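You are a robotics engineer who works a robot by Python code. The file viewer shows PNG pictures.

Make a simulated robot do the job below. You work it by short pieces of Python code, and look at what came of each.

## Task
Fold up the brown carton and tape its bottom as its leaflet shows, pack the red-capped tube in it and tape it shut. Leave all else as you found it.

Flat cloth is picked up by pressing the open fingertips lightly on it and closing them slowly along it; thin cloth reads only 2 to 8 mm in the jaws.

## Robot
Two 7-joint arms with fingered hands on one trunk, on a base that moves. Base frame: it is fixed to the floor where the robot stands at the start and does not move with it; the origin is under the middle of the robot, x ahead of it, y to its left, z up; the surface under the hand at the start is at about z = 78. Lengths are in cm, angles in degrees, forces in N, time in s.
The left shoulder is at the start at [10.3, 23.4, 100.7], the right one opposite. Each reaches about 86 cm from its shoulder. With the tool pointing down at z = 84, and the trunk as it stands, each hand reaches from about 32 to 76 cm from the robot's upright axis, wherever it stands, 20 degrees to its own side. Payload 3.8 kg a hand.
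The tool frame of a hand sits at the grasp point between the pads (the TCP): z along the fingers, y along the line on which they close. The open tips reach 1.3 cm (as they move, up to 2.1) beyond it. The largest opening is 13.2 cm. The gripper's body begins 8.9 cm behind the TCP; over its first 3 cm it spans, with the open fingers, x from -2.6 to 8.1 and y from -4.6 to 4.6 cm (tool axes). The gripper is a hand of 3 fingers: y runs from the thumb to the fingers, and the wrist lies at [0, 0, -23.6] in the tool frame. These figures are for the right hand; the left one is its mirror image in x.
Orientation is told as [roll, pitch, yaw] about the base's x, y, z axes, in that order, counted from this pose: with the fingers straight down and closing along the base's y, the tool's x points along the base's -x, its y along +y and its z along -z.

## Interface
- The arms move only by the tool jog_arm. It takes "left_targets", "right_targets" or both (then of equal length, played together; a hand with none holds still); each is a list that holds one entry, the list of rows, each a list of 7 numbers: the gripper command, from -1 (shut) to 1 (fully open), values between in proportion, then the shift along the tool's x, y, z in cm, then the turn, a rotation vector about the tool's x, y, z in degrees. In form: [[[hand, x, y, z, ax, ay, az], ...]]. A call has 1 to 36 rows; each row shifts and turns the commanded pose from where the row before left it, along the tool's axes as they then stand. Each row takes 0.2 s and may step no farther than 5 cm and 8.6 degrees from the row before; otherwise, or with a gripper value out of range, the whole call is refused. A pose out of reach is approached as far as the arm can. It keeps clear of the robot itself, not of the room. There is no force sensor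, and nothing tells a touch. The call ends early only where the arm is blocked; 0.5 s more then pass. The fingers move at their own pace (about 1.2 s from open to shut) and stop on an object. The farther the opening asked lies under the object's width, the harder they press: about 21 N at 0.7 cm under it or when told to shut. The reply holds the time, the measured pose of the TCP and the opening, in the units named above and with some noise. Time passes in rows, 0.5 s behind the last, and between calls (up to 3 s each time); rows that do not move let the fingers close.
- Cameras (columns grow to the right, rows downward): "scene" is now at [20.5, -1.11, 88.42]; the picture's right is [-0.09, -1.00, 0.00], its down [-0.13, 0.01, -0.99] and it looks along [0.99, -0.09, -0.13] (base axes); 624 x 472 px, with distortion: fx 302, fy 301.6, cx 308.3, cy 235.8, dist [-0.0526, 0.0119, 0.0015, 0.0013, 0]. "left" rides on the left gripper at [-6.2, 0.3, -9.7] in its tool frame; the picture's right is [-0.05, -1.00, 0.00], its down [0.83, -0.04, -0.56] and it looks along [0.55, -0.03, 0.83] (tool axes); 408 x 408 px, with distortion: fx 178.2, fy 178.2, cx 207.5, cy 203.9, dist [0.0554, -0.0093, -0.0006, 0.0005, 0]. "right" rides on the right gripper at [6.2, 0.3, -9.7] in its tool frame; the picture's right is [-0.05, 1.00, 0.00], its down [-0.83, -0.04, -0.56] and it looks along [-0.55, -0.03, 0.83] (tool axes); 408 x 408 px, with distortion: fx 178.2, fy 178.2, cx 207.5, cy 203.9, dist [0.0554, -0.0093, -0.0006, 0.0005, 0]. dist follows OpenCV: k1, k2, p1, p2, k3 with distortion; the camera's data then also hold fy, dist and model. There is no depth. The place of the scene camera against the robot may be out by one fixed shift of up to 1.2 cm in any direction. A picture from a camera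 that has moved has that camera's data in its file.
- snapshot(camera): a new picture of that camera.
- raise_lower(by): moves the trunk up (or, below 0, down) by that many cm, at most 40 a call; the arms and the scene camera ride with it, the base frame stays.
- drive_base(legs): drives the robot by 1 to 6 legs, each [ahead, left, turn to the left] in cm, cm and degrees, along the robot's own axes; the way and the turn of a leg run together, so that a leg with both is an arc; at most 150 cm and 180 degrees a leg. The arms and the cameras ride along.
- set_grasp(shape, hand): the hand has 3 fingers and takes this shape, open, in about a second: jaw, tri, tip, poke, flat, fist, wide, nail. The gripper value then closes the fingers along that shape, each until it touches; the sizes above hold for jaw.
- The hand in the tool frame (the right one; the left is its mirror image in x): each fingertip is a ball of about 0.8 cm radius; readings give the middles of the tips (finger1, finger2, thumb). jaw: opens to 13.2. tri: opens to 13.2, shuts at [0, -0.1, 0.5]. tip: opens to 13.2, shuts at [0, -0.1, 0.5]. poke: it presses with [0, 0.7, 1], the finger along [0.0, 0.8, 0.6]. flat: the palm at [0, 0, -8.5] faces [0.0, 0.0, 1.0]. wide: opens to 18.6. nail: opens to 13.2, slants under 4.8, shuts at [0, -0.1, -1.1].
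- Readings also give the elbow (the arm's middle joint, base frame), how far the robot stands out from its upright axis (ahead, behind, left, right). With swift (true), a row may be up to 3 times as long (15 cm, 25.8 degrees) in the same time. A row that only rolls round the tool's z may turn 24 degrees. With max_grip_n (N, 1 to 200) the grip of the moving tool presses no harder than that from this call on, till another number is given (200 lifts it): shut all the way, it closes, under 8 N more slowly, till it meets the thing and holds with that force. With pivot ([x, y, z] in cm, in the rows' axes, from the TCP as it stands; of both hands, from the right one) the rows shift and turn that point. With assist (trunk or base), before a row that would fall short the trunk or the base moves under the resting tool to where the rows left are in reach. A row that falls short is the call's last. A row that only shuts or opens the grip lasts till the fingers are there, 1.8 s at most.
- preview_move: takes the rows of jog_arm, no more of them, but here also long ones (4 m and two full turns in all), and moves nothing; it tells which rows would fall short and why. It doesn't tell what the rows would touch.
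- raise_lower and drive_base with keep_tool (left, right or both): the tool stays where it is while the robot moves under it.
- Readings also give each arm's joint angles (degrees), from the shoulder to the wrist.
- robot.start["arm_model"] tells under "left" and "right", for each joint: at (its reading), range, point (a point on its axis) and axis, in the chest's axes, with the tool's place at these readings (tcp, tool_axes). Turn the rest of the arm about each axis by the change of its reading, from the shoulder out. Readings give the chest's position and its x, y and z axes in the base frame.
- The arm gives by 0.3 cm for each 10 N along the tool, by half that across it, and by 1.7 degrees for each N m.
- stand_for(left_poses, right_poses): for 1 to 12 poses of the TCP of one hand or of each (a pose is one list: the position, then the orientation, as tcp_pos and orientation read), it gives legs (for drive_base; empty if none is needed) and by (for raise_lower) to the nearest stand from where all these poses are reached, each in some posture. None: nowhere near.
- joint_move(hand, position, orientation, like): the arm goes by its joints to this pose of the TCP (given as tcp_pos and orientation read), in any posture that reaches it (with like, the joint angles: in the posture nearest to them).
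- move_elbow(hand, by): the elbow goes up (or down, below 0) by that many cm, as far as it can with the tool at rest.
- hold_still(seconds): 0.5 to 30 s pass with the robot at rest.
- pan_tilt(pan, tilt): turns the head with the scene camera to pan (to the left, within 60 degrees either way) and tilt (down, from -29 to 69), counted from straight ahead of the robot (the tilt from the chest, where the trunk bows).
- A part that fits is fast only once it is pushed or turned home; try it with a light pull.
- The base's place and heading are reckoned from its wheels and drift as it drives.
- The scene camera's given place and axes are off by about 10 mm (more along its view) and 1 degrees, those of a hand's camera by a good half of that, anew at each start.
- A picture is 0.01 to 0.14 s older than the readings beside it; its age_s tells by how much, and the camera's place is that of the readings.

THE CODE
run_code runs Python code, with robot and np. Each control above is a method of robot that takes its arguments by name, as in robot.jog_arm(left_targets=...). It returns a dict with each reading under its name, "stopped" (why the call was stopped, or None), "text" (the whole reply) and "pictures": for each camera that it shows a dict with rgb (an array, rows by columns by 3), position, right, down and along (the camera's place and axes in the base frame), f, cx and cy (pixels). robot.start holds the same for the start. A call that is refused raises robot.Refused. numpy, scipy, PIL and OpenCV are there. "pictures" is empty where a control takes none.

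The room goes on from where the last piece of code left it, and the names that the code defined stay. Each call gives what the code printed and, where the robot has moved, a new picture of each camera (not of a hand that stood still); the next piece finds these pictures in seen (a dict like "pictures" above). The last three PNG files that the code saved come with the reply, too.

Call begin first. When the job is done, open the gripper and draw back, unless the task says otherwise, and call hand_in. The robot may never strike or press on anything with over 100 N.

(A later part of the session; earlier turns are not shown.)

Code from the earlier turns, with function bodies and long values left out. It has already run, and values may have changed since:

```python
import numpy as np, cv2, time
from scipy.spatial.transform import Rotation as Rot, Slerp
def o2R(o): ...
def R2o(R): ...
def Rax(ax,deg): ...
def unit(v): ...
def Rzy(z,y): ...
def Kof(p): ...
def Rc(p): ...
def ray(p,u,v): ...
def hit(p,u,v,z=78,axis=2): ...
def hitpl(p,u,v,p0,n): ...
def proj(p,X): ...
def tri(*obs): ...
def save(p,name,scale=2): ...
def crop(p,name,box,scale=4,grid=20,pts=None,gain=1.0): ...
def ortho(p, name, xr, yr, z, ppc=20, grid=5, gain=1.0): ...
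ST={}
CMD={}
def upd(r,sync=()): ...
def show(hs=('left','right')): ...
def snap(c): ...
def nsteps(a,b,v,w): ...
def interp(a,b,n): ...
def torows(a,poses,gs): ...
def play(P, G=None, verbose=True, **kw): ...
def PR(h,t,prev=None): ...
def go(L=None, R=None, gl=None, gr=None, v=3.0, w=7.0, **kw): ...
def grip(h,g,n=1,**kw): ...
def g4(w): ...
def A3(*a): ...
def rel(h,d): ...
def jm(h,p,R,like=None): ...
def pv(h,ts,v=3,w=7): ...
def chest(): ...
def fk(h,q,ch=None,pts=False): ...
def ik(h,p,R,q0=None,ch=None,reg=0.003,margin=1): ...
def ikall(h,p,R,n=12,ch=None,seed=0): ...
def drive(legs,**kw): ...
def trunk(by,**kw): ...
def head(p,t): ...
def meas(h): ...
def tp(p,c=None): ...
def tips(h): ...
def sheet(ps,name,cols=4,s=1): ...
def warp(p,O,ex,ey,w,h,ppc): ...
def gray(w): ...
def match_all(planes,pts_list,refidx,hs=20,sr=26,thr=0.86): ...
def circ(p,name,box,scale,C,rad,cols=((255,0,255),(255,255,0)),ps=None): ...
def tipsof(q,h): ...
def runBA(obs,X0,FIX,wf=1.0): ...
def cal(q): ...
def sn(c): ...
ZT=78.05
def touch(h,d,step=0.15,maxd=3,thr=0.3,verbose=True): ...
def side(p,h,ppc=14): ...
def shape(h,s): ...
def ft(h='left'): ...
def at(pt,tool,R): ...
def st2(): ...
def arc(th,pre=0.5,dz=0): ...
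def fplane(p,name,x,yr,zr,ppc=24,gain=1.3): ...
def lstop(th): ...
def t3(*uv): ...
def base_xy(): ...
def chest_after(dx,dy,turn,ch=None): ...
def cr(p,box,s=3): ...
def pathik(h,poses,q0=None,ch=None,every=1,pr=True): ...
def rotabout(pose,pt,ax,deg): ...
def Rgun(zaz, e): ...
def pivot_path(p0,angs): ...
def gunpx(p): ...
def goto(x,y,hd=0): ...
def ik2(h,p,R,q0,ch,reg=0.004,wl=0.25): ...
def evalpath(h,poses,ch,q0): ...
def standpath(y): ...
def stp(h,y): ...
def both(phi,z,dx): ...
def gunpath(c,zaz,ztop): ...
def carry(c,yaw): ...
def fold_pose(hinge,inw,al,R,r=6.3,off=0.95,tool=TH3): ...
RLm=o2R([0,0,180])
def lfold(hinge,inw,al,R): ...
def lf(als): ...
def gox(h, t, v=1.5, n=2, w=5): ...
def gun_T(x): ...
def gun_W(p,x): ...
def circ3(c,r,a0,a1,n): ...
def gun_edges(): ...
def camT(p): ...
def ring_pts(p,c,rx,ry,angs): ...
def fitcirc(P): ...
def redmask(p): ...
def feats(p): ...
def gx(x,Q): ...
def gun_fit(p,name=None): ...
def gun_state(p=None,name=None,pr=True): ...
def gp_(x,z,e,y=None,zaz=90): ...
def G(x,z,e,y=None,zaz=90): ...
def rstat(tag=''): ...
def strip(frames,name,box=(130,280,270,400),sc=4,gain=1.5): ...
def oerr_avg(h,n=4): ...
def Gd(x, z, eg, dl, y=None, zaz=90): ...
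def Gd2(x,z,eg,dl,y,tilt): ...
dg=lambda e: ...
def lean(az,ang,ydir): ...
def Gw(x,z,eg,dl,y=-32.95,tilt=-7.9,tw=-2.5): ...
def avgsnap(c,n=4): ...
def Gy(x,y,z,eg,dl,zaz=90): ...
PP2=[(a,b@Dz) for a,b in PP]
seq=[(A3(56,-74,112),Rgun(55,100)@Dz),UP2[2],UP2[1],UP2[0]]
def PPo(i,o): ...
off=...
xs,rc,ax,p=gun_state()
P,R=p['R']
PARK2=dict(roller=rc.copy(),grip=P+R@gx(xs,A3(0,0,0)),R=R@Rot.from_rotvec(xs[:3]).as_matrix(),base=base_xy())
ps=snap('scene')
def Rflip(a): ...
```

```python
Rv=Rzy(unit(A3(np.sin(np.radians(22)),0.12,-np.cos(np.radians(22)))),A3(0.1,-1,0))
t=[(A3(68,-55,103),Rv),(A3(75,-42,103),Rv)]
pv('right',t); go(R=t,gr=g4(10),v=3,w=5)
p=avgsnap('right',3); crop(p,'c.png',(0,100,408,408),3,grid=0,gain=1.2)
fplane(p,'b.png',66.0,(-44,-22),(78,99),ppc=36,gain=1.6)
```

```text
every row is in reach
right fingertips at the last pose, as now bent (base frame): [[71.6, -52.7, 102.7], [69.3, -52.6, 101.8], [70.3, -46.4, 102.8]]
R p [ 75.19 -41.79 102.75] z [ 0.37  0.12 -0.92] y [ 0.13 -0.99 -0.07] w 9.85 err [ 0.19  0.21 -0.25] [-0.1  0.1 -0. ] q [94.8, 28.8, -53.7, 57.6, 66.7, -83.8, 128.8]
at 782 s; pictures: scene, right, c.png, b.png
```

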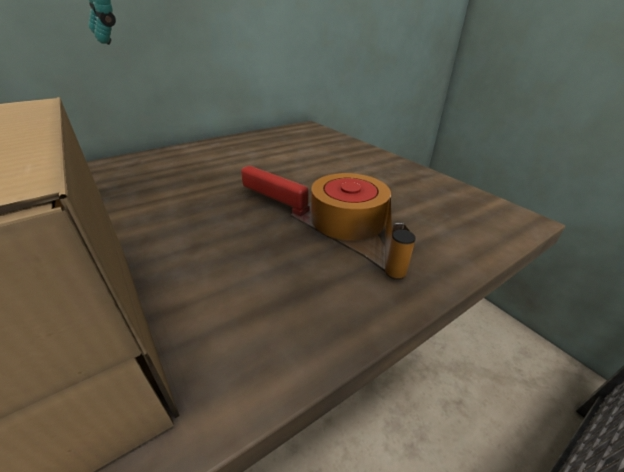

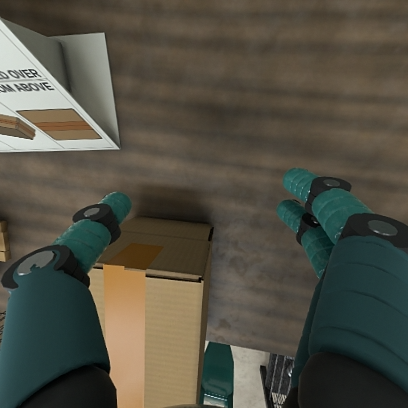

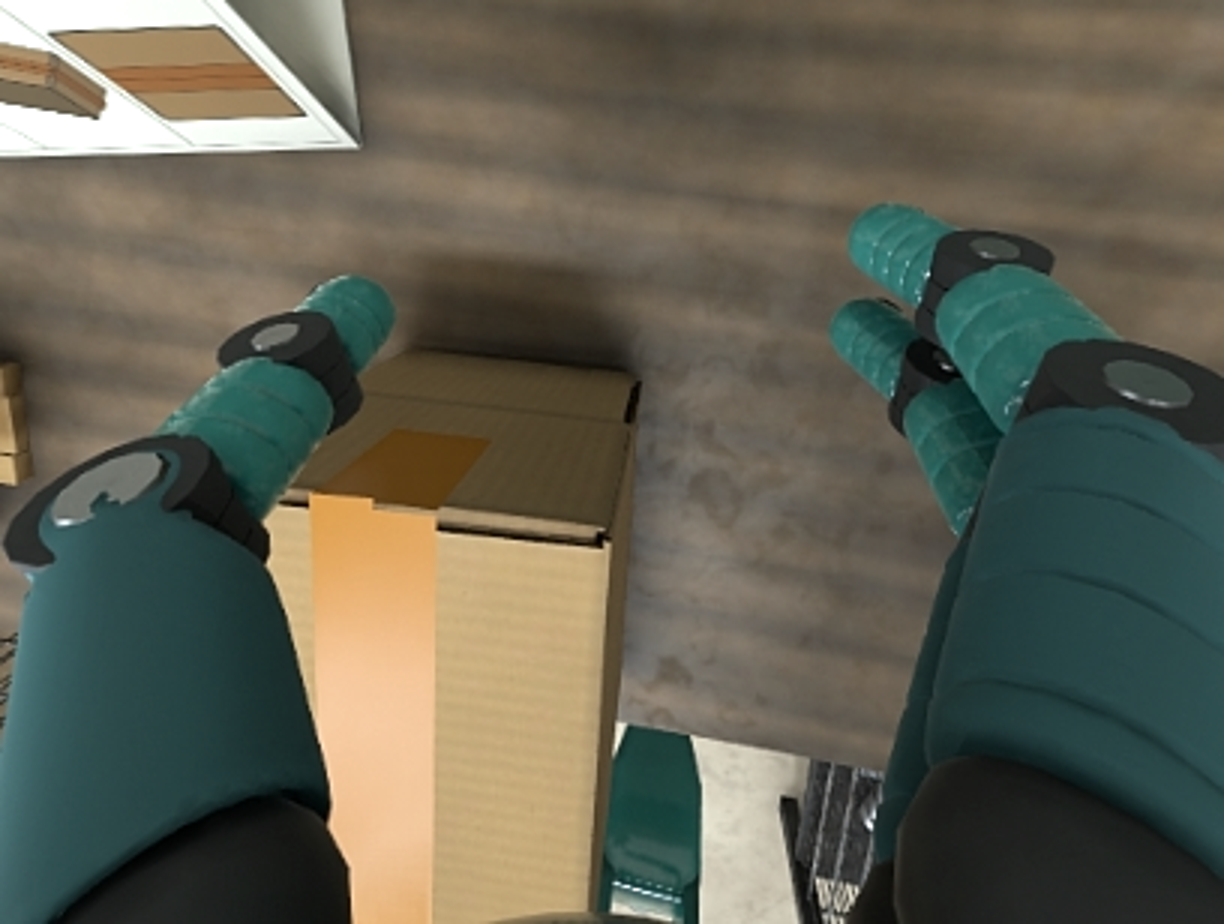

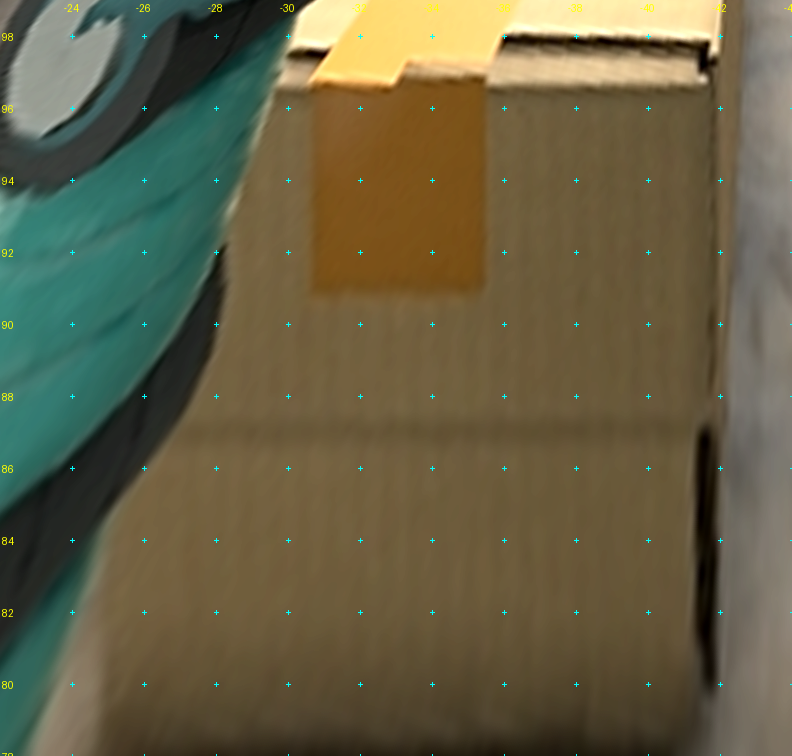

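```python
go(R=(A3(66,-62,106),Rv),v=3,w=5)
goto(-24,-14,0); head(-20,25)
go(R=(A3(24,-42,104),Rv),v=3,w=5)
jm('right',A3(24,-36,98),Rflip(0),like=[44,38,-52,89,-46,-51,9])
shape('right','wide'); ft('right'); show()
```

```text
R p [ 66.16 -61.98 105.9 ] z [ 0.37  0.12 -0.92] y [ 0.13 -0.99 -0.08] w 9.85 err [ 0.16  0.02 -0.1 ] [ 0.  -0.1 -0.1] q [79.0, 63.9, -43.3, 93.8, 78.3, -88.8, 127.9]
None [] [-25.25, -11.18, -5.9] [61.5, 28.0, 60.0, 53.1]
(array([-23.92, -13.8 ,   0.  ]), 0.1999999999999993)
R p [ 24.1  -42.05 104.13] z [ 0.37  0.12 -0.92] y [ 0.13 -0.99 -0.07] w 9.85 err [ 0.1  -0.05  0.13] [-0.1 -0.1 -0.2] q [64.7, 80.8, -35.3, 117.5, 84.3, -84.1, 135.5]
code160:4: UserWarning: Gimbal lock detected. Setting third angle to zero since it is not possible to uniquely determine all angles.
  jm('right',A3(24,-36,98),Rflip(0),like=[44,38,-52,89,-46,-51,9])
R p [ 24.03 -35.97  97.94] z [ 1. -0. -0.] y [ 0.  1. -0.] w 9.85 err [ 0.03  0.03 -0.06] [-0.2  0.1 -0.1] q [30.0, 60.8, -55.1, 135.7, -43.3, -73.7, 1.6]
wide 18.52 [[1.21, 10.23, -1.28], [-1.24, 10.28, -1.19], [0.01, -9.99, -1.31]]
794.2 18.52 [[1.21, 10.23, -1.28], [-1.24, 10.28, -1.19], [0.01, -9.99, -1.31]]
L p [ 16.31  15.42 110.12] z [-0.   -0.34 -0.94] y [-0.01 -0.94  0.34] w 3.5 err [ 0.02 -0.03 -0.02] [0. 0. 0.] q [81.8, 92.7, -51.3, 107.4, 121.9, -89.0, -51.1]
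R p [ 24.05 -36.    97.94] z [ 1. -0. -0.] y [0. 1. 0.] w 18.52 err [ 0.05  0.   -0.06] [ 0.   0.2 -0.2] q [30.0, 60.8, -55.1, 135.6, -43.2, -73.6, 1.7]
at 794 s; pictures: scene, right, left
```

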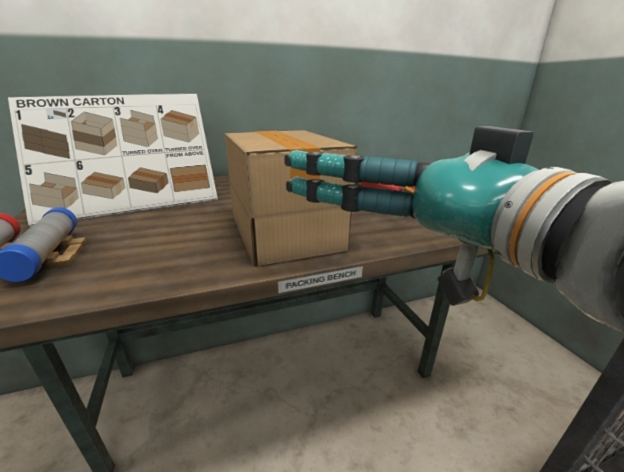

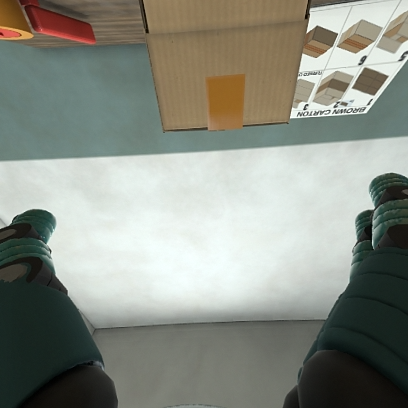

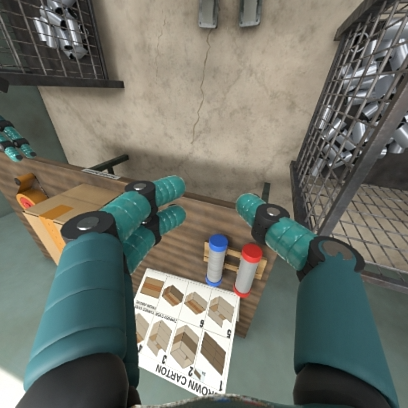

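```python
ps=snap('scene'); P,R=meas('right')
crop(ps,'a.png',(270,130,450,230),7,grid=10,gain=1.3)
go(R=(A3(34,-33.1,91),Rflip(0)),v=2.5); gox('right',(A3(38,-33.1,91),Rflip(0)))
p=avgsnap('right',3); ps2=avgsnap('scene',2)
fplane(p,'c.png',41.45,(-46,-20),(84,99),ppc=40,gain=1.3)
crop(ps2,'b.png',(220,120,420,290),5,grid=0,gain=1.2)
```

```text
R p [ 34.09 -33.11  90.93] z [ 1. -0.  0.] y [ 0.  1. -0.] w 18.58 err [ 0.09 -0.01 -0.07] [-0.2 -0.2 -0.2] q [37.2, 46.6, -56.3, 107.9, -47.0, -61.7, 8.2]
R p [ 37.82 -33.29  91.15] z [ 1. -0. -0.] y [0. 1. 0.] w 18.58 err [ 0.04 -0.12  0.1 ] [ 0.   0.2 -0.1] q [41.6, 45.0, -56.1, 100.8, -44.9, -57.9, 9.8]
at 798 s; pictures: scene, right, a.png, c.png, b.png
```

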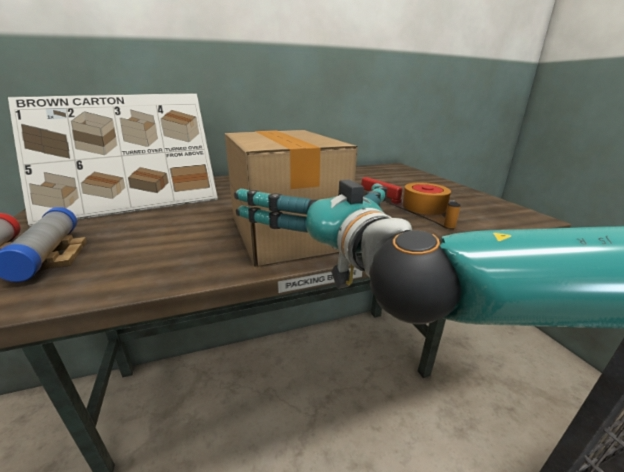

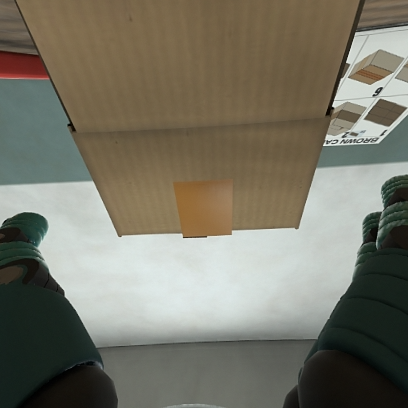

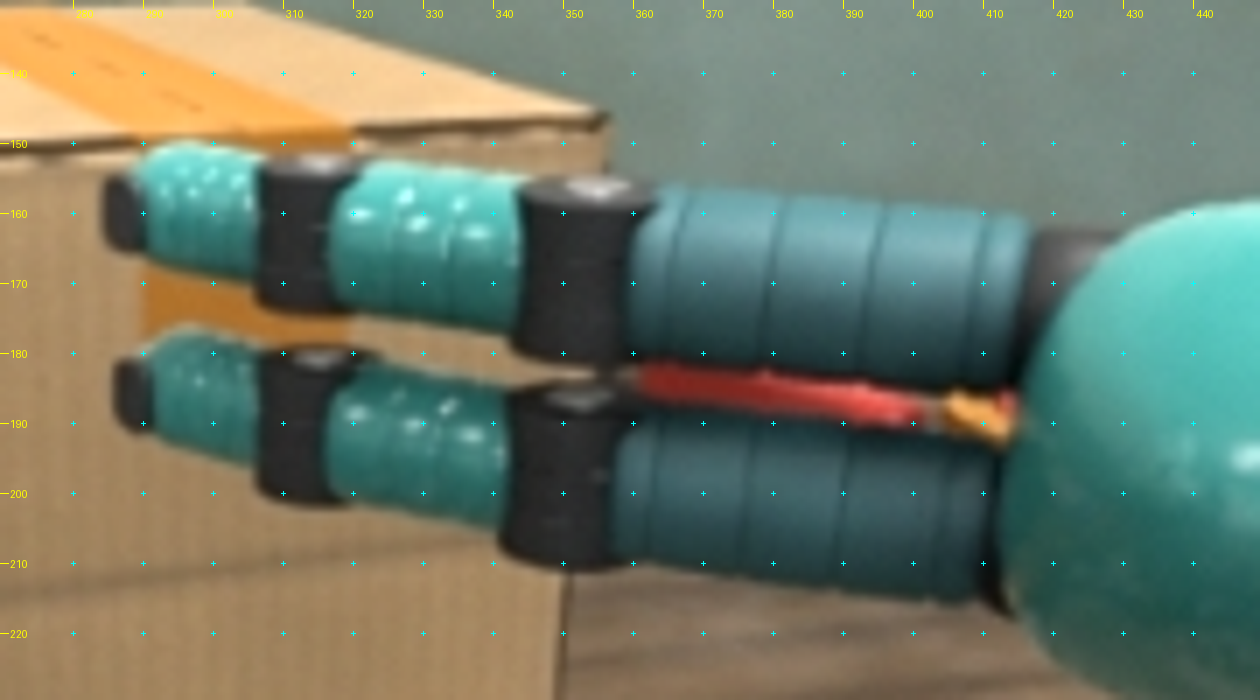

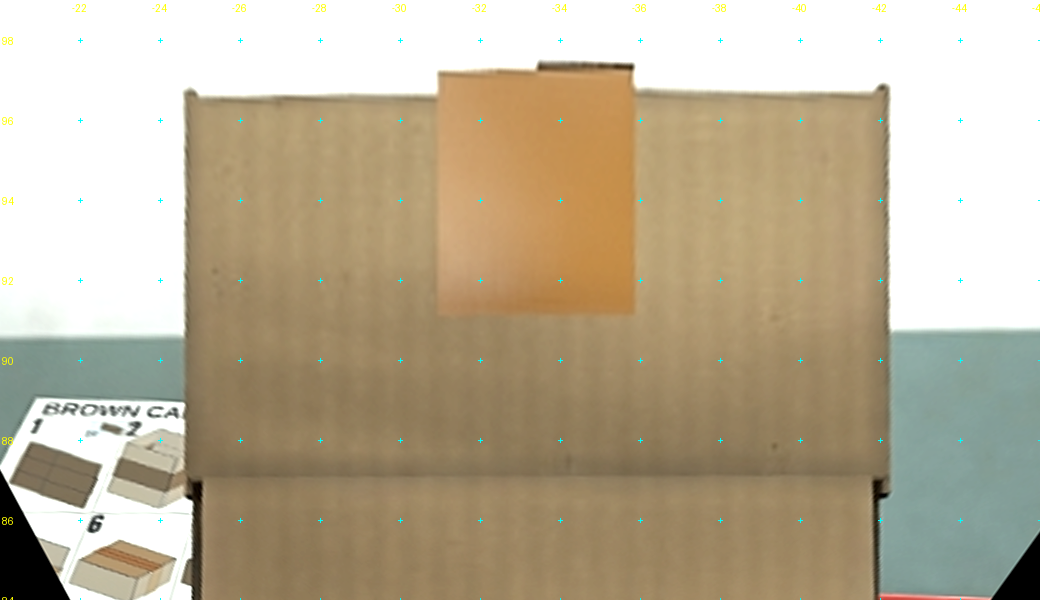

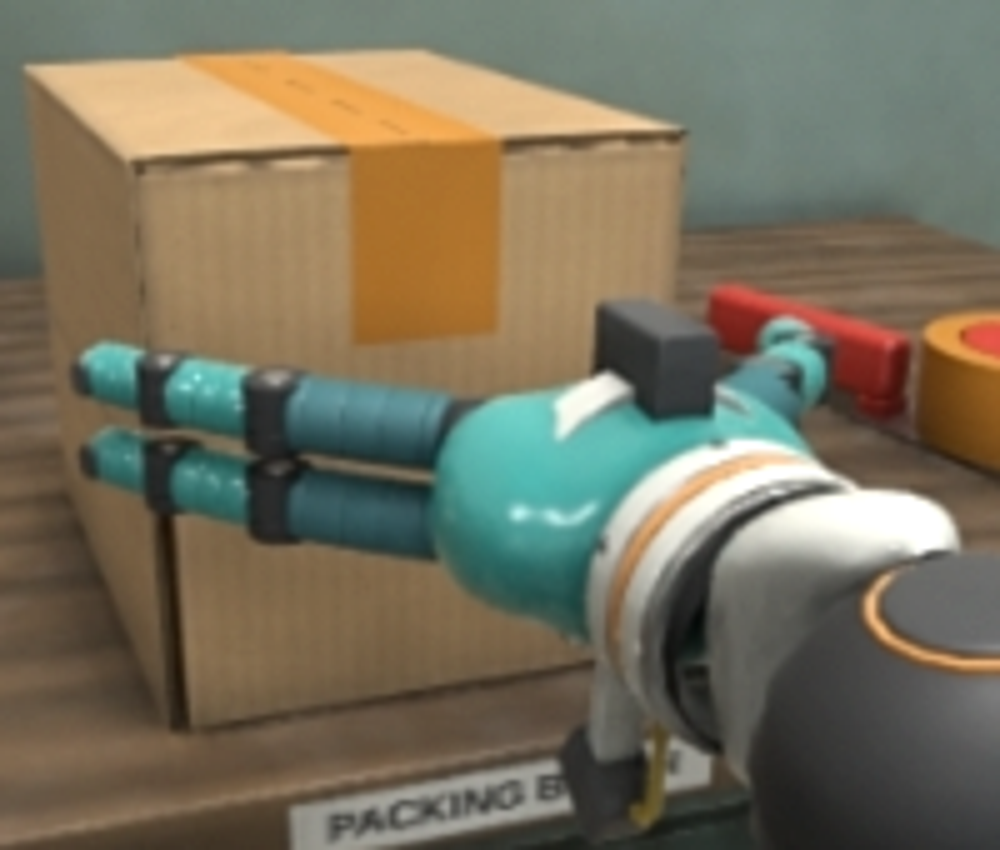

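```python
P2,R2_=meas('right')
def tool_tri(obs):
    Aa=np.zeros((3,3)); bb=np.zeros(3)
    for pic,(Pp,Rr_),u,v in obs:
        o,d=ray(pic,u,v); o=Rr_.T@(o-Pp); d=unit(Rr_.T@d); M=np.eye(3)-np.outer(d,d); Aa+=M; bb+=M@o
    return np.linalg.solve(Aa,bb)
for nm,a,b in (('DIP',(315,153),(253.2,191.8)),('PIP',(355,156.5),(274.3,195)),('tip',(295.5,158.5),(241,194.6))):
    print(nm,tool_tri([(ps,(P,R),*a),(ps2,(P2,R2_),*b)]).round(2))
```

```text
DIP [-2.19  9.25 -4.1 ]
PIP [-2.31  7.22 -6.69]
tip [-1.78 10.67 -3.55]
at 798 s; pictures: none, as the robot has not moved
```

```python
go(R=(A3(26,-40,96),Rflip(0)),v=3); shape('right','jaw'); grip('right',g4(5.5)); grip('left',g4(5.5))
tr_=np.array(ST['right_fingertips']); tl_=np.array(ST['left_fingertips']); print(tr_,tl_)
MY=np.diag([1,-1,1.]); MX=np.diag([-1,1,1.])
def sq_R(toe,cam_out=True):
    a=np.radians(toe); R0_=Rzy(A3(np.cos(a),np.sin(a),0),A3(0,0,-1 if cam_out else 1))
    def gap(r):
        y=(tr_@(R0_@Rax([1,0,0],r)).T)[:,1]; return abs(max(y[0],y[1])-y[2])
    r=min(np.arange(-15,15,0.25),key=gap); return R0_@Rax([1,0,0],r),r
def sq_pose(c,pitch,hw,RR):
    # c: centre of the box between the contacts; hw: half width to the tip centres
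    T=tr_@RR.T; i=int(np.argmax(T[:2,1])); m=(T[i]+T[2])/2
    M=Rax([0,1,0],pitch); pr=M@(A3(0,-hw,0)-m); R=M@RR
    return (np.array(c)+MY@pr,MY@R@MX),(np.array(c)+pr,R)
for cam_out,toe in ((True,35),(True,45),(False,50)):
    RR,r=sq_R(toe,cam_out)
    for bx in (-2,-8):
        b,h0=base_xy(); ch=chest_after(bx-b[0],-33.4-b[1],-h0)
        K=[((53.6,-33.4,91.7),0),((53.6,-33.4,98),0),((52,-33.4,99),30),((50,-33.4,98),60),((48,-33.4,92),90),((48,-33.4,97),45),((48,-33.4,90.2),0),((50,-33.4,97),45),((53,-33.4,88),90),((53,-33.4,83.3),90)]
        poses=[sq_pose(c,pt,9.6,RR)[1] for c,pt in K]
        res=[]
        for q0 in ([20,30,0,80,90,-40,-100],[20,30,0,80,-90,40,100],[20,30,0,80,0,-40,100],[20,30,0,80,0,-40,-100],[20,30,0,80,130,-40,130],[20,30,-40,100,40,-40,-100],[20,30,-40,100,40,-40,100]):
            q,e=ik('right',*poses[0],q0,ch)
            if e<0.3:
                we,wm,j,Q=evalpath('right',poses,ch,q); res.append((we,-wm,j,Q[0].round().tolist(),Q[4].round().tolist(),Q[6].round().tolist()))
        res.sort(key=lambda r:(r[0]>0.2,r[1])); print(cam_out,toe,r,bx,res[0] if res else None)
```

```text
R p [ 26.07 -40.1   96.05] z [ 1. -0. -0.] y [0. 1. 0.] w 18.58 err [ 0.07 -0.1   0.05] [ 0.   0.1 -0.1] q [27.0, 65.7, -52.3, 129.6, -44.7, -65.8, 10.2]
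jaw 13.2 [[1.2, 7.53, 0.57], [-1.17, 7.58, 0.47], [0.03, -7.62, 0.35]]
R p [ 26.07 -40.06  96.05] z [ 1. -0. -0.] y [0. 1. 0.] w 5.42 err [ 0.07 -0.06  0.05] [ 0.   0.1 -0.1] q [27.1, 65.5, -52.3, 129.6, -44.8, -65.9, 10.1]
L p [ 16.31  15.42 110.12] z [-0.   -0.34 -0.94] y [-0.01 -0.94  0.34] w 5.45 err [ 0.02 -0.03 -0.02] [0. 0. 0.] q [81.8, 92.7, -51.3, 107.4, 121.9, -89.0, -51.1]
[[ 1.2   3.52  0.44]
 [-1.17  3.49  0.54]
 [ 0.07 -3.66  0.44]] [[-1.19  3.43  0.44]
 [ 1.16  3.56  0.56]
 [-0.01 -3.6   0.44]]
True 35 -15.0 -2 (0.01, -11, 60, [26.0, 38.0, -26.0, 113.0, -153.0, 31.0, 16.0], [63.0, 37.0, -30.0, 74.0, -87.0, 99.0, 35.0], [13.0, 30.0, -19.0, 121.0, -151.0, 35.0, 1.0])
True 35 -15.0 -8 (2.02, -9, 84, [38.0, 41.0, -34.0, 100.0, -150.0, 24.0, 20.0], [75.0, 32.0, -36.0, 49.0, -86.0, 98.0, 22.0], [24.0, 32.0, -22.0, 110.0, -147.0, 32.0, 3.0])
True 45 -10.75 -2 (0.01, -18, 53, [36.0, 54.0, -43.0, 106.0, -146.0, 8.0, 22.0], [64.0, 48.0, -44.0, 78.0, -68.0, 79.0, 28.0], [21.0, 47.0, -31.0, 114.0, -133.0, 15.0, -2.0])
True 45 -10.75 -8 (1.39, -9, 82, [50.0, 54.0, -55.0, 92.0, -146.0, 0.0, 29.0], [74.0, 42.0, -52.0, 56.0, -64.0, 83.0, 17.0], [33.0, 49.0, -38.0, 103.0, -121.0, 10.0, -8.0])
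False 50 -7.5 -2 (0.01, -26, 85, [21.0, 15.0, -2.0, 90.0, 106.0, -41.0, -84.0], [40.0, 29.0, -6.0, 97.0, 77.0, -88.0, 37.0], [26.0, 50.0, -45.0, 100.0, 31.0, 22.0, 16.0])
False 50 -7.5 -8 (0.02, -27, 91, [31.0, 13.0, 1.0, 76.0, 108.0, -45.0, -89.0], [49.0, 29.0, -8.0, 81.0, 78.0, -86.0, 30.0], [21.0, 10.0, 4.0, 87.0, 102.0, -47.0, -87.0])
at 803 s; pictures: scene, right, left
```

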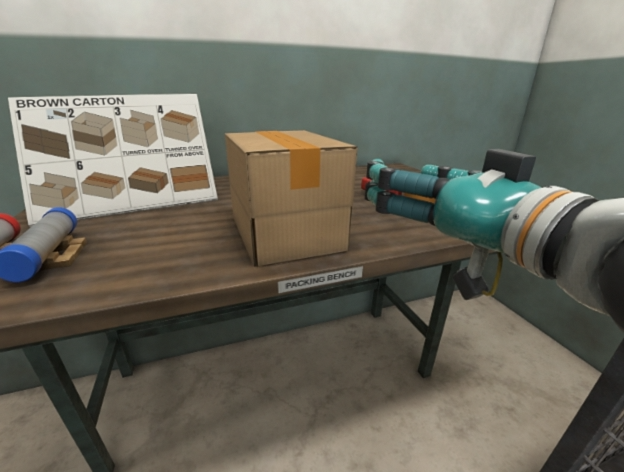

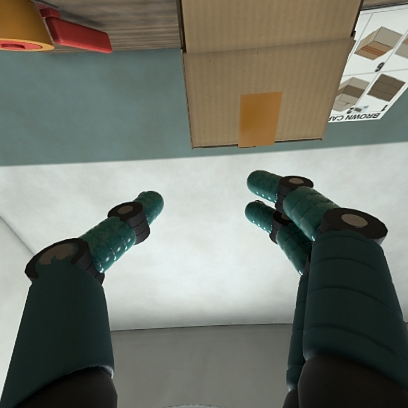

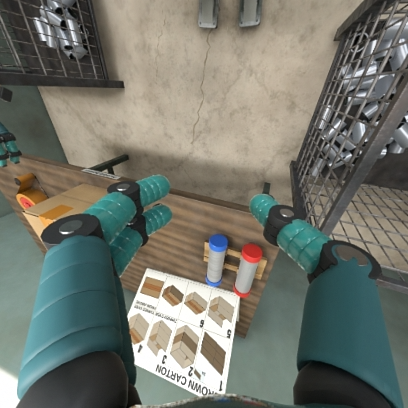

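```python
go(R=(A3(24,-44,102),Rflip(-30)),v=3,w=6)
goto(-2,-33.4,0); head(0,25)
RR,r=sq_R(50,True); print(r)
C0=A3(53.65,-33.4,91.7)
Lh,Rh=sq_pose(C0+A3(-3,0,9),10,15,RR)
print(Lh[0],Rh[0],ST['right_joint angles'],ST['left_joint angles'])
for h,t in (('right',Rh),('left',Lh)):
    tt=interp(CMD[h],t,12) if False else None
    pv(h,[t])
    q,w_=pathik(h,[(CMD[h][0]+(t[0]-CMD[h][0])*s,Slerp([0,1],Rot.from_matrix([CMD[h][1],t[1]]))(s).as_matrix()) for s in np.linspace(0.1,1,10)],every=3)
```

```text
R p [ 24.13 -43.95 101.92] z [ 1.  0. -0.] y [-0.    0.86 -0.5 ] w 5.5 err [ 0.13  0.05 -0.08] [-0.2  0.   0. ] q [30.7, 83.0, -53.9, 139.3, -38.2, -68.2, -11.9]
None [] [-5.85, -33.06, -6.1] [49.4, 28.0, 59.9, 61.6]
(array([ -2.3 , -33.49,   0.  ]), 0.0)
-9.25
[ 50.75 -17.67 100.68] [ 50.75 -49.13 100.68] [30.7, 83.0, -53.9, 139.4, -38.2, -68.3, -11.8] [81.7, 92.6, -51.4, 107.3, 121.8, -89.0, -51.2]
every row is in reach
right fingertips at the last pose, as now bent (base frame): [[45.3, -55.1, 97.2], [43.6, -53.3, 97.5], [46.4, -53.6, 104.2]]
0 [ 46.1 -62.1 101.8] z [1.   0.09 0.01] [ 32.  84. -55. 137. -42. -62. -14.] 0.0 elb [  9. -88. 113.]
3 [ 47.6 -57.7 101.4] z [ 0.93  0.38 -0.01] [ 37.  86. -58. 131. -52. -42. -18.] 0.0 elb [ 10. -88. 114.]
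6 [ 49.2 -53.4 101. ] z [ 0.79  0.61 -0.11] [ 44.  85. -58. 123. -62. -20. -20.] 0.0 elb [ 11. -88. 115.]
9 [ 50.7 -49.1 100.7] z [ 0.6   0.76 -0.27] [ 45.  76. -46. 114. -69.  10. -28.] 0.0 elb [ 14. -86. 112.]
every row is in reach
left fingertips at the last pose, as now bent (base frame): [[48.9, -22.2, 97.0], [47.0, -23.6, 97.3], [49.7, -23.9, 104.0]]
0 [ 39.2  -5.3 109.2] z [ 0.12 -0.3  -0.95] [ 81.  93. -50. 113. 115. -83. -58.] 0.0 elb [ 13.  20. 126.]
3 [ 43.   -9.4 106.4] z [ 0.49 -0.3  -0.82] [ 73.  94. -50. 129.  89. -59. -78.] 0.0 elb [ 12.  20. 125.]
6 [ 46.9 -13.5 103.5] z [ 0.68 -0.49 -0.54] [ 60.  91. -53. 132.  54. -30. -97.] 0.0 elb [ 12.  21. 121.]
9 [ 50.7 -17.7 100.7] z [ 0.6  -0.76 -0.27] [  61.   81.  -67.  115.   30.    4. -121.] 0.0 elb [ 16.  19. 117.]
at 808 s; pictures: scene, right, left
```

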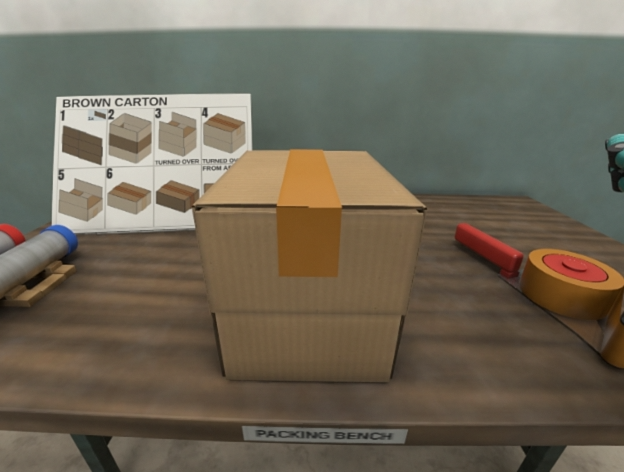

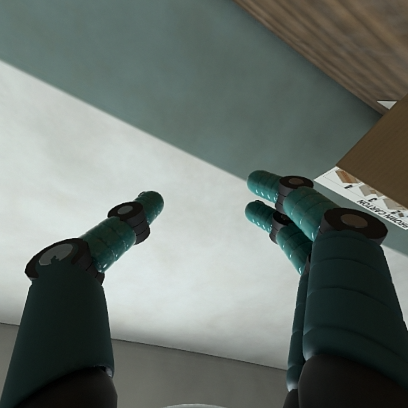

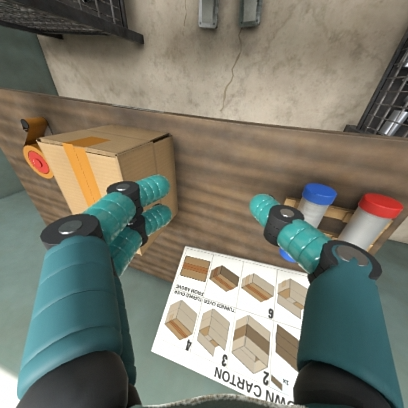

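```python
def turn_path(x0,x1,corners,p0,hw,RR,y=-33.4,n=9,lift=0.9,zs=None):
    out=[]
    for i in range(n+1):
        th=90*i/n; M=Rax([0,1,0],th); low=min((M@A3(a,0,b))[2] for a,b in corners)
        out.append(sq_pose(A3(x0+(x1-x0)*i/n,y,ZT-low+lift),p0+th,hw,RR))
    return out
CO1=[(a,b) for a in(-12.15,12.15) for b in(-13.65,5.25)]
CO2=[(a,b) for a in(-11.9,7.0) for b in(-12.15,12.15)]
for toe,p0 in ((50,15),(58,10),(58,20),(65,15)):
    RR,r=sq_R(toe,True)
    for nm,T in (('1',turn_path(53.65,49,CO1,p0,9.6,RR)),('2',turn_path(47.3,53.3,CO2,p0,9.6,RR))):
        we,wm,j,Q=evalpath('right',[t[1] for t in T],chest(),[45,60,-46,105,-90,20,0])
        print(toe,p0,nm,we,wm,j,Q[0].round(),Q[4].round(),Q[-1].round())
```

```text
50 15 1 0.0 30 12 [ 44.  58. -46. 102. -91.  16. -14.] [ 62.  61. -47.  96. -73.  49.  13.] [ 70.  44. -55.  57. -52.  85.  22.]
50 15 2 0.29 11 36 [  32.   59.  -39.  114. -111.   17.    1.] [ 52.  57. -41.  98. -80.  51.  12.] [ 78.  24. -51.  13. -62.  97.   1.]
58 10 1 0.02 37 18 [ 35.  45. -27.  94. -71.  32. -51.] [ 53.  58. -39.  94. -68.  48.  -2.] [ 63.  46. -49.  65. -52.  78.  18.]
58 10 2 0.01 28 22 [ 25.  49. -27. 106. -75.  27. -48.] [ 47.  56. -38.  95. -70.  46.  -5.] [ 69.  32. -48.  34. -55.  87.   3.]
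58 20 1 0.01 30 15 [ 39.  49. -32.  94. -72.  34. -37.] [ 57.  57. -41.  89. -64.  55.   3.] [ 66.  43. -51.  56. -48.  85.  21.]
58 20 2 0.61 10 31 [ 31.  55. -33. 106. -76.  27. -33.] [ 52.  56. -42.  91. -65.  51.  -0.] [ 76.  25. -55.  12. -50.  97.   1.]
65 15 1 0.01 36 15 [ 37.  42. -24.  86. -64.  45. -56.] [ 51.  53. -35.  87. -60.  55.  -9.] [ 59.  45. -46.  62. -47.  79.  17.]
65 15 2 0.02 21 26 [ 27.  46. -24.  99. -66.  39. -54.] [ 46.  52. -36.  88. -60.  53. -14.] [ 69.  29. -47.  23. -50.  91.  -1.]
at 808 s; pictures: none, as the robot has not moved
```

```python
RR,r=sq_R(58,True)
go(L=(A3(38,-4,114),CMD['left'][1]),R=(A3(42,-62,108),CMD['right'][1]),v=3)
Lh,Rh=sq_pose(A3(46,-33.4,110),25,20,RR)
q,e=ik('right',*Rh,[35,55,-30,100,-71,35,-40]); print(q.round(),e)
jm('right',*Rh,like=[float(a) for a in q]); jm('left',*Lh,like=[float(a) for a in q])
Lh,Rh=sq_pose(A3(53.65,-33.4,91.7),10,13,RR); Lm,Rm=sq_pose(A3(52,-33.4,99),15,15,RR)
go(L=[Lm,Lh],R=[Rm,Rh],v=2,w=4)
print(tips('left').round(2),tips('right').round(2))
ps=snap('scene'); crop(ps,'a.png',(100,110,524,400),3,grid=0)
```

```text
NOTE ['right hand out of reach, approached as far as the arm can: row 2 (row 2: joint 4 at its end (1 is at the shoulder); short by 2.1 cm and 0.0 degrees)']
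STOPPED None
L p [ 38.06  -4.02 112.8 ] z [-0.   -0.34 -0.94] y [-0.01 -0.94  0.34] w 5.5 err [ 0.06 -0.02 -1.2 ] [-0.   0.   0.1] q [84.8, 91.7, -50.1, 105.0, 123.0, -92.9, -49.8]
R p [ 44.07 -62.91 104.3 ] z [ 1. -0. -0.] y [ 0.    0.86 -0.5 ] w 5.5 err [ 2.07 -0.91 -3.7 ] [0. 0. 0.] q [19.8, 80.6, -37.9, 144.0, -33.3, -66.4, -20.5]
[ 31.  78. -11. 112. -54.  43. -22.] 0.0012521785703754975
R p [ 46.27 -54.03 109.97] z [ 0.43  0.84 -0.33] y [-0.48 -0.1  -0.87] w 5.5 err [0.1  0.08 0.08] [ 0.   0.1 -0.1] q [31.7, 78.0, -11.4, 112.0, -53.8, 42.8, -22.2]
L p [ 46.12 -12.62 109.93] z [ 0.42 -0.84 -0.33] y [-0.48  0.1  -0.87] w 5.47 err [-0.05  0.07  0.04] [ 0.   0.  -0.1] q [32.3, 78.2, -11.6, 112.1, -53.8, 42.8, -22.1]
L p [ 53.84 -19.69  91.71] z [ 0.49 -0.84 -0.22] y [-0.24  0.11 -0.97] w 5.47 err [-0.01 -0.    0.07] [ 0.3 -0.  -0.1] q [32.7, 46.2, -23.8, 91.3, -66.2, 36.4, -57.2]
R p [ 53.78 -46.98  91.57] z [ 0.5   0.84 -0.21] y [-0.24 -0.1  -0.97] w 5.5 err [-0.07  0.13 -0.07] [0.2 0.1 0.1] q [32.3, 46.1, -23.3, 91.3, -66.0, 36.5, -57.4]
[[ 54.24 -19.06  88.13]
 [ 52.31 -20.39  88.32]
 [ 54.91 -20.45  95.09]] [[ 54.16 -47.59  87.9 ]
 [ 52.24 -46.26  88.26]
 [ 54.92 -46.28  95.  ]]
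at 820 s; pictures: scene, right, left, a.png
```

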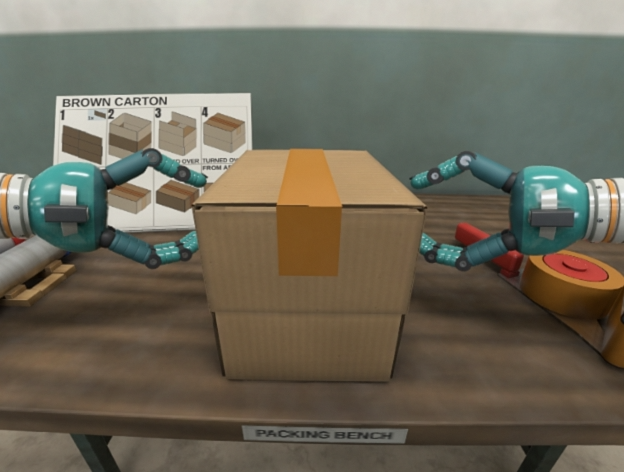

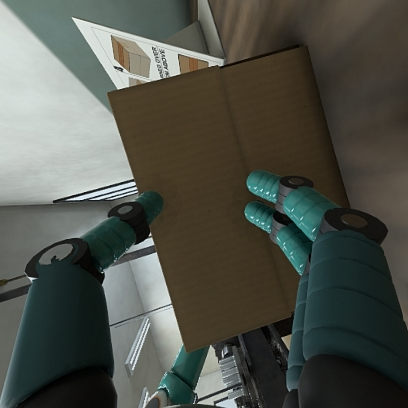

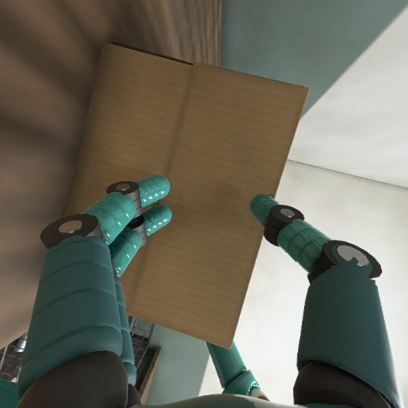

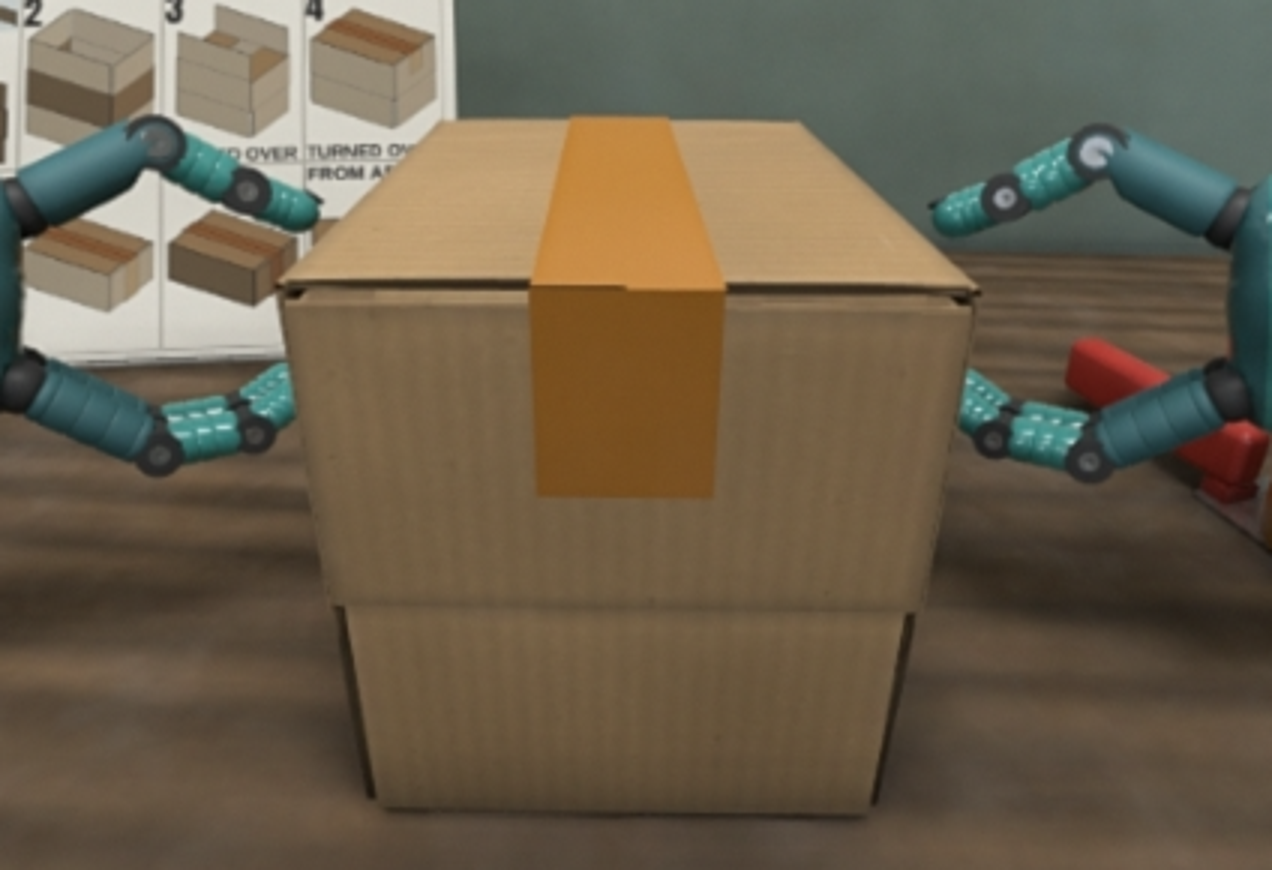

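```python
pr_=snap('right'); pl=snap('left')
print('R wall corners',hit(pr_,108,93,z=-42.2,axis=1),hit(pr_,188,351,z=-42.2,axis=1),hit(pr_,303,45,z=-42.2,axis=1))
print('L wall corners',hit(pl,309,87,z=-24.6,axis=1),hit(pl,233,347,z=-24.6,axis=1),hit(pl,103,43,z=-24.6,axis=1))
def sqstat(tag):
    pl_,Rl_=meas('left'); pr2,Rr2=meas('right'); el=pl_-CMD['left'][0]; er=pr2-CMD['right'][0]
    print(tag,'span %.2f'%(pl_[1]-pr2[1]),'squeeze %.2f'%(el[1]-er[1]),'eL',el.round(2),'eR',er.round(2),'oL',np.degrees(Rot.from_matrix(Rl_@CMD['left'][1].T).as_rotvec()).round(1),'oR',np.degrees(Rot.from_matrix(Rr2@CMD['right'][1].T).as_rotvec()).round(1),ST['left_width'],ST['right_width'])
    return el[1]-er[1]
C1=A3(53.65,-33.4,91.8)
for hw in (10.6,10.2,10.0,9.85,9.7,9.55,9.4,9.25):
    Lh,Rh=sq_pose(C1,10,hw,RR); go(L=Lh,R=Rh,v=0.6,verbose=False); s=sqstat(hw)
    if s>0.62: break
HW=hw
```

```text
R wall corners [ 64.85 -42.2   96.64] [ 41.11 -42.2   96.64] [ 64.62 -42.2   78.82]
L wall corners [ 65.68 -24.6   96.88] [ 41.76 -24.6   97.12] [ 65.08 -24.6   77.99]
10.6 span 22.62 squeeze -0.00 eL [-0.08 -0.   -0.  ] eR [-0.05 -0.   -0.11] oL [ 0.3  0.1 -0.1] oR [0.2 0.2 0.1] 5.47 5.5
10.2 span 21.87 squeeze 0.04 eL [0.   0.05 0.14] eR [ 0.06  0.01 -0.03] oL [ 0.3  0.1 -0. ] oR [0.1 0.1 0.1] 5.47 5.5
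10.0 span 21.66 squeeze 0.23 eL [0.03 0.16 0.03] eR [ 0.06 -0.08  0.08] oL [ 0.1  0.1 -0. ] oR [ 0.2  0.1 -0. ] 5.43 5.48
9.85 span 21.56 squeeze 0.44 eL [-0.03  0.22 -0.02] eR [ 0.06 -0.22  0.07] oL [-0.1  0.1  0.2] oR [ 0.3  0.3 -0.2] 5.45 5.5
9.7 span 21.54 squeeze 0.72 eL [ 0.    0.38 -0.01] eR [ 0.1  -0.33  0.08] oL [-0.3  0.2  0.4] oR [ 0.3  0.3 -0.5] 5.47 5.42
at 825 s; pictures: scene, right, left
```

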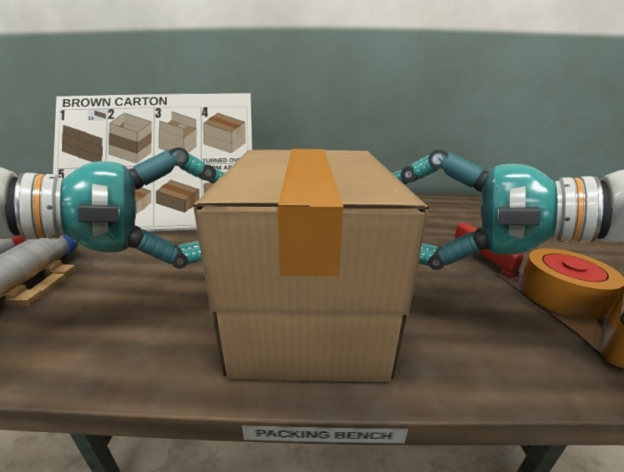

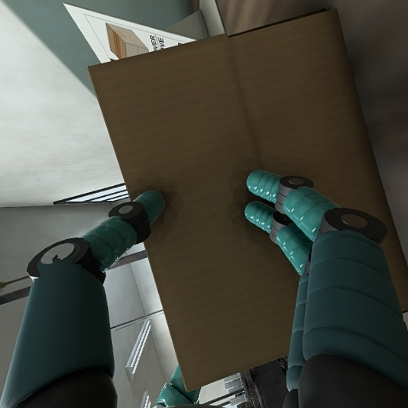

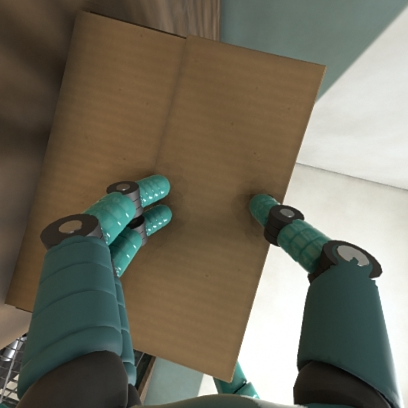

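```python
CO1=[(a,b) for a in(-12.5,12.0) for b in(-13.75,5.2)]
def turn_pose(th,x0,x1,corners,hw,lift=1.0,y=-33.4,p0=10):
    M=Rax([0,1,0],th); low=min((M@A3(a,0,b))[2] for a,b in corners)
    return sq_pose(A3(x0+(x1-x0)*th/90,y,ZT-low+lift),p0+th,hw,RR)
def turn_run(th0,th1,x0,x1,CO,step=15,sub=2.5):
    global HW
    th=th0
    while th<th1-1e-6:
        T=[turn_pose(a,x0,x1,CO,HW) for a in np.arange(th+sub,th+step+1e-6,sub)]; th+=step
        ok=go(L=[t[0] for t in T],R=[t[1] for t in T],v=1.5,w=3.5,verbose=False); s=sqstat(th)
        if not ok or s<0.35: print('halt'); break
Lh,Rh=turn_pose(0,53.65,49,CO1,HW); go(L=Lh,R=Rh,v=0.5,verbose=False); sqstat('lift'); f0=snap('right')
turn_run(0,45,53.65,49,CO1)
strip([f0,snap('right')],'c.png',box=(0,0,408,408),sc=2,gain=1.3)
```

```text
lift span 21.45 squeeze 0.62 eL [0.09 0.29 0.02] eR [ 0.05 -0.33 -0.14] oL [-0.3  0.3  0.4] oR [ 0.3  0.3 -0.4] 5.55 5.47
15 span 21.34 squeeze 0.51 eL [ 0.13  0.26 -0.13] eR [-0.03 -0.25 -0.04] oL [-0.4 -0.2  0.3] oR [ 0.2  0.1 -0.2] 5.5 5.51
30 span 21.14 squeeze 0.31 eL [-0.03  0.18 -0.02] eR [-0.1  -0.14 -0.26] oL [-0.2 -0.2 -0. ] oR [ 0.2  0.  -0.2] 5.51 5.52
halt
at 829 s; pictures: scene, right, left, c.png
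```

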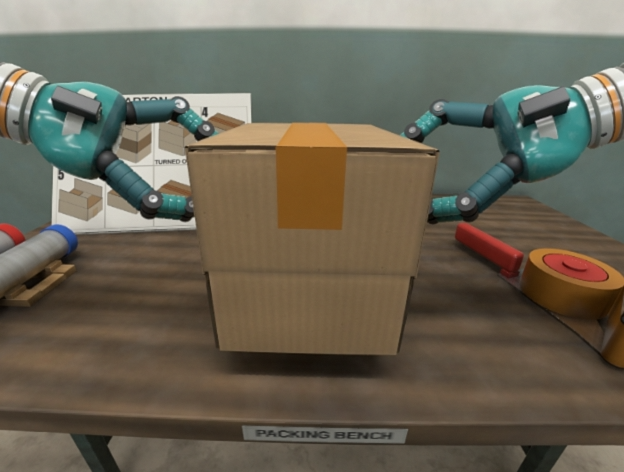

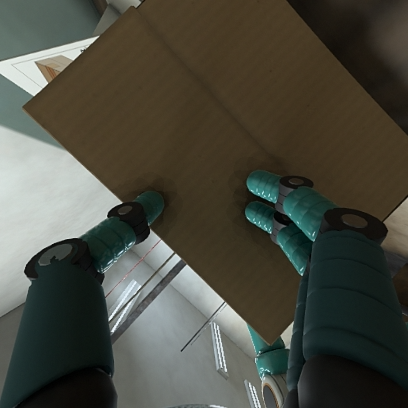

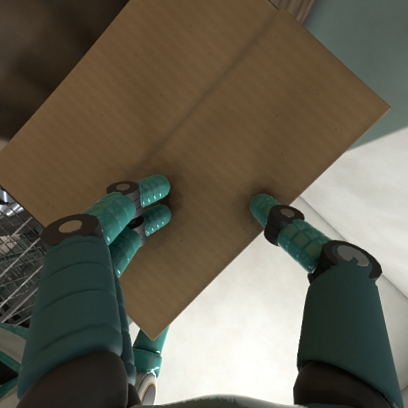

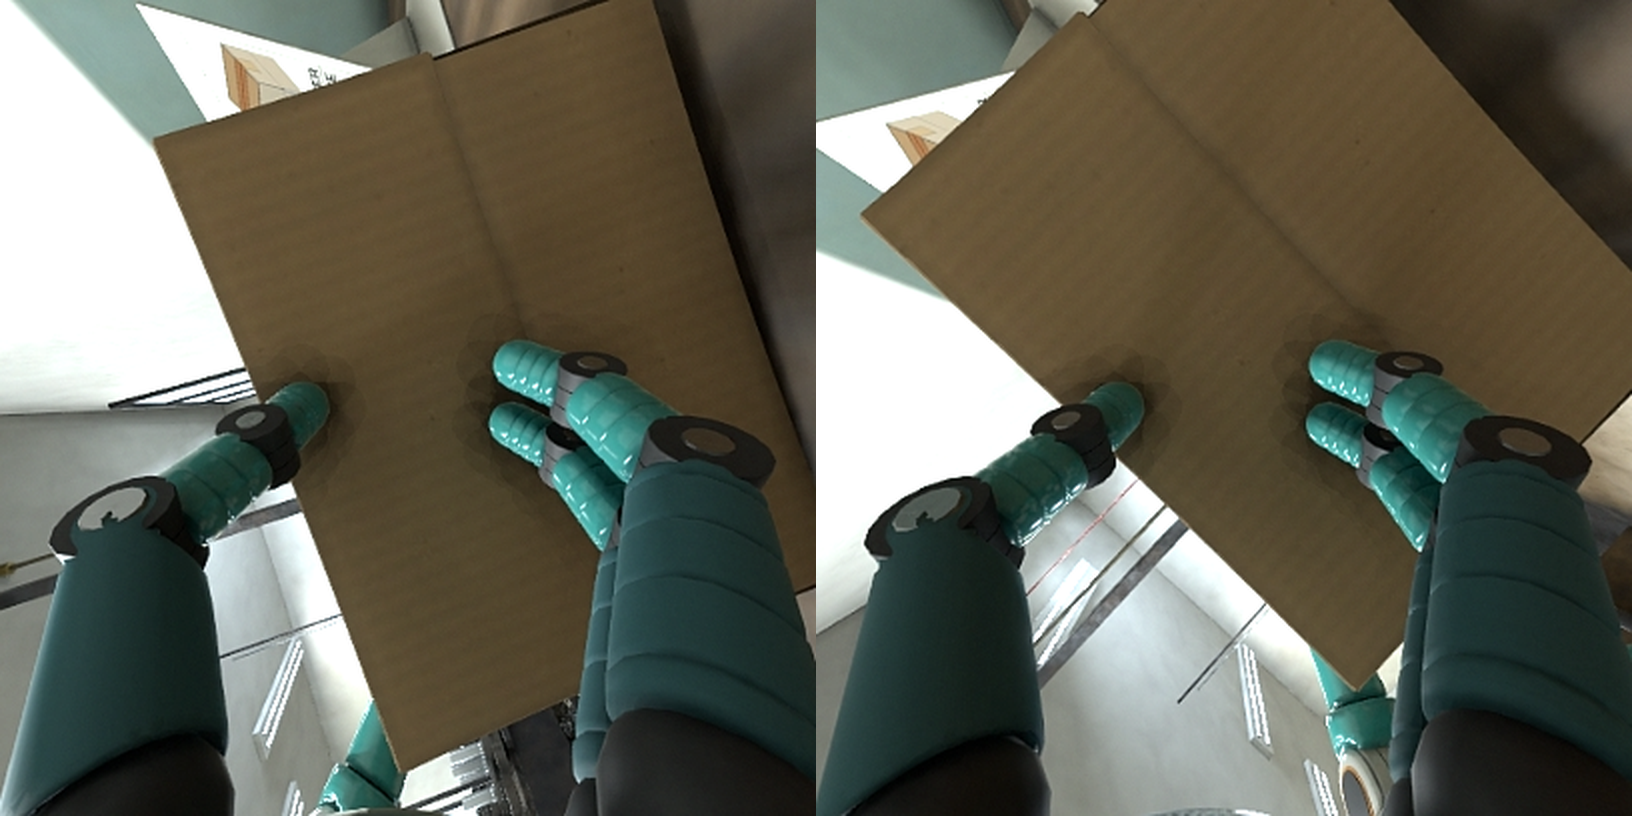

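```python
HW=9.58
T=[turn_pose(a,53.65,49,CO1,HW) for a in (30,25,20,15,10,5,0)]
go(L=[t[0] for t in T],R=[t[1] for t in T],v=1.2,w=3,verbose=False); sqstat('back')
Lh,Rh=sq_pose(C1+A3(0,0,0.1),10,HW,RR); go(L=Lh,R=Rh,v=0.4,verbose=False); sqstat('down')
pr_=avgsnap('right',2); pl=avgsnap('left',2); ps=avgsnap('scene',2)
strip([pr_,pl],'c.png',box=(110,130,330,290),sc=4,gain=1.7)
print(tips('left').round(2),tips('right').round(2))
print('R',hit(pr_,108,93,z=-42.2,axis=1))
```

```text
back span 21.14 squeeze 0.55 eL [-0.1   0.21 -0.04] eR [ 0.01 -0.34 -0.2 ] oL [-0.4  0.2  0.4] oR [-0.   0.3 -0.4] 5.42 5.51
down span 21.07 squeeze 0.49 eL [0.02 0.33 0.15] eR [-0.   -0.15 -0.08] oL [-0.3  0.3  0.5] oR [ 0.5  0.1 -0.3] 5.5 5.51
[[ 54.24 -22.17  88.4 ]
 [ 52.28 -23.44  88.73]
 [ 54.96 -23.5   95.48]] [[ 54.23 -44.45  88.08]
 [ 52.24 -43.19  88.41]
 [ 54.86 -43.2   95.29]]
R [ 63.14 -42.2   96.03]
at 833 s; pictures: scene, right, left, c.png
```

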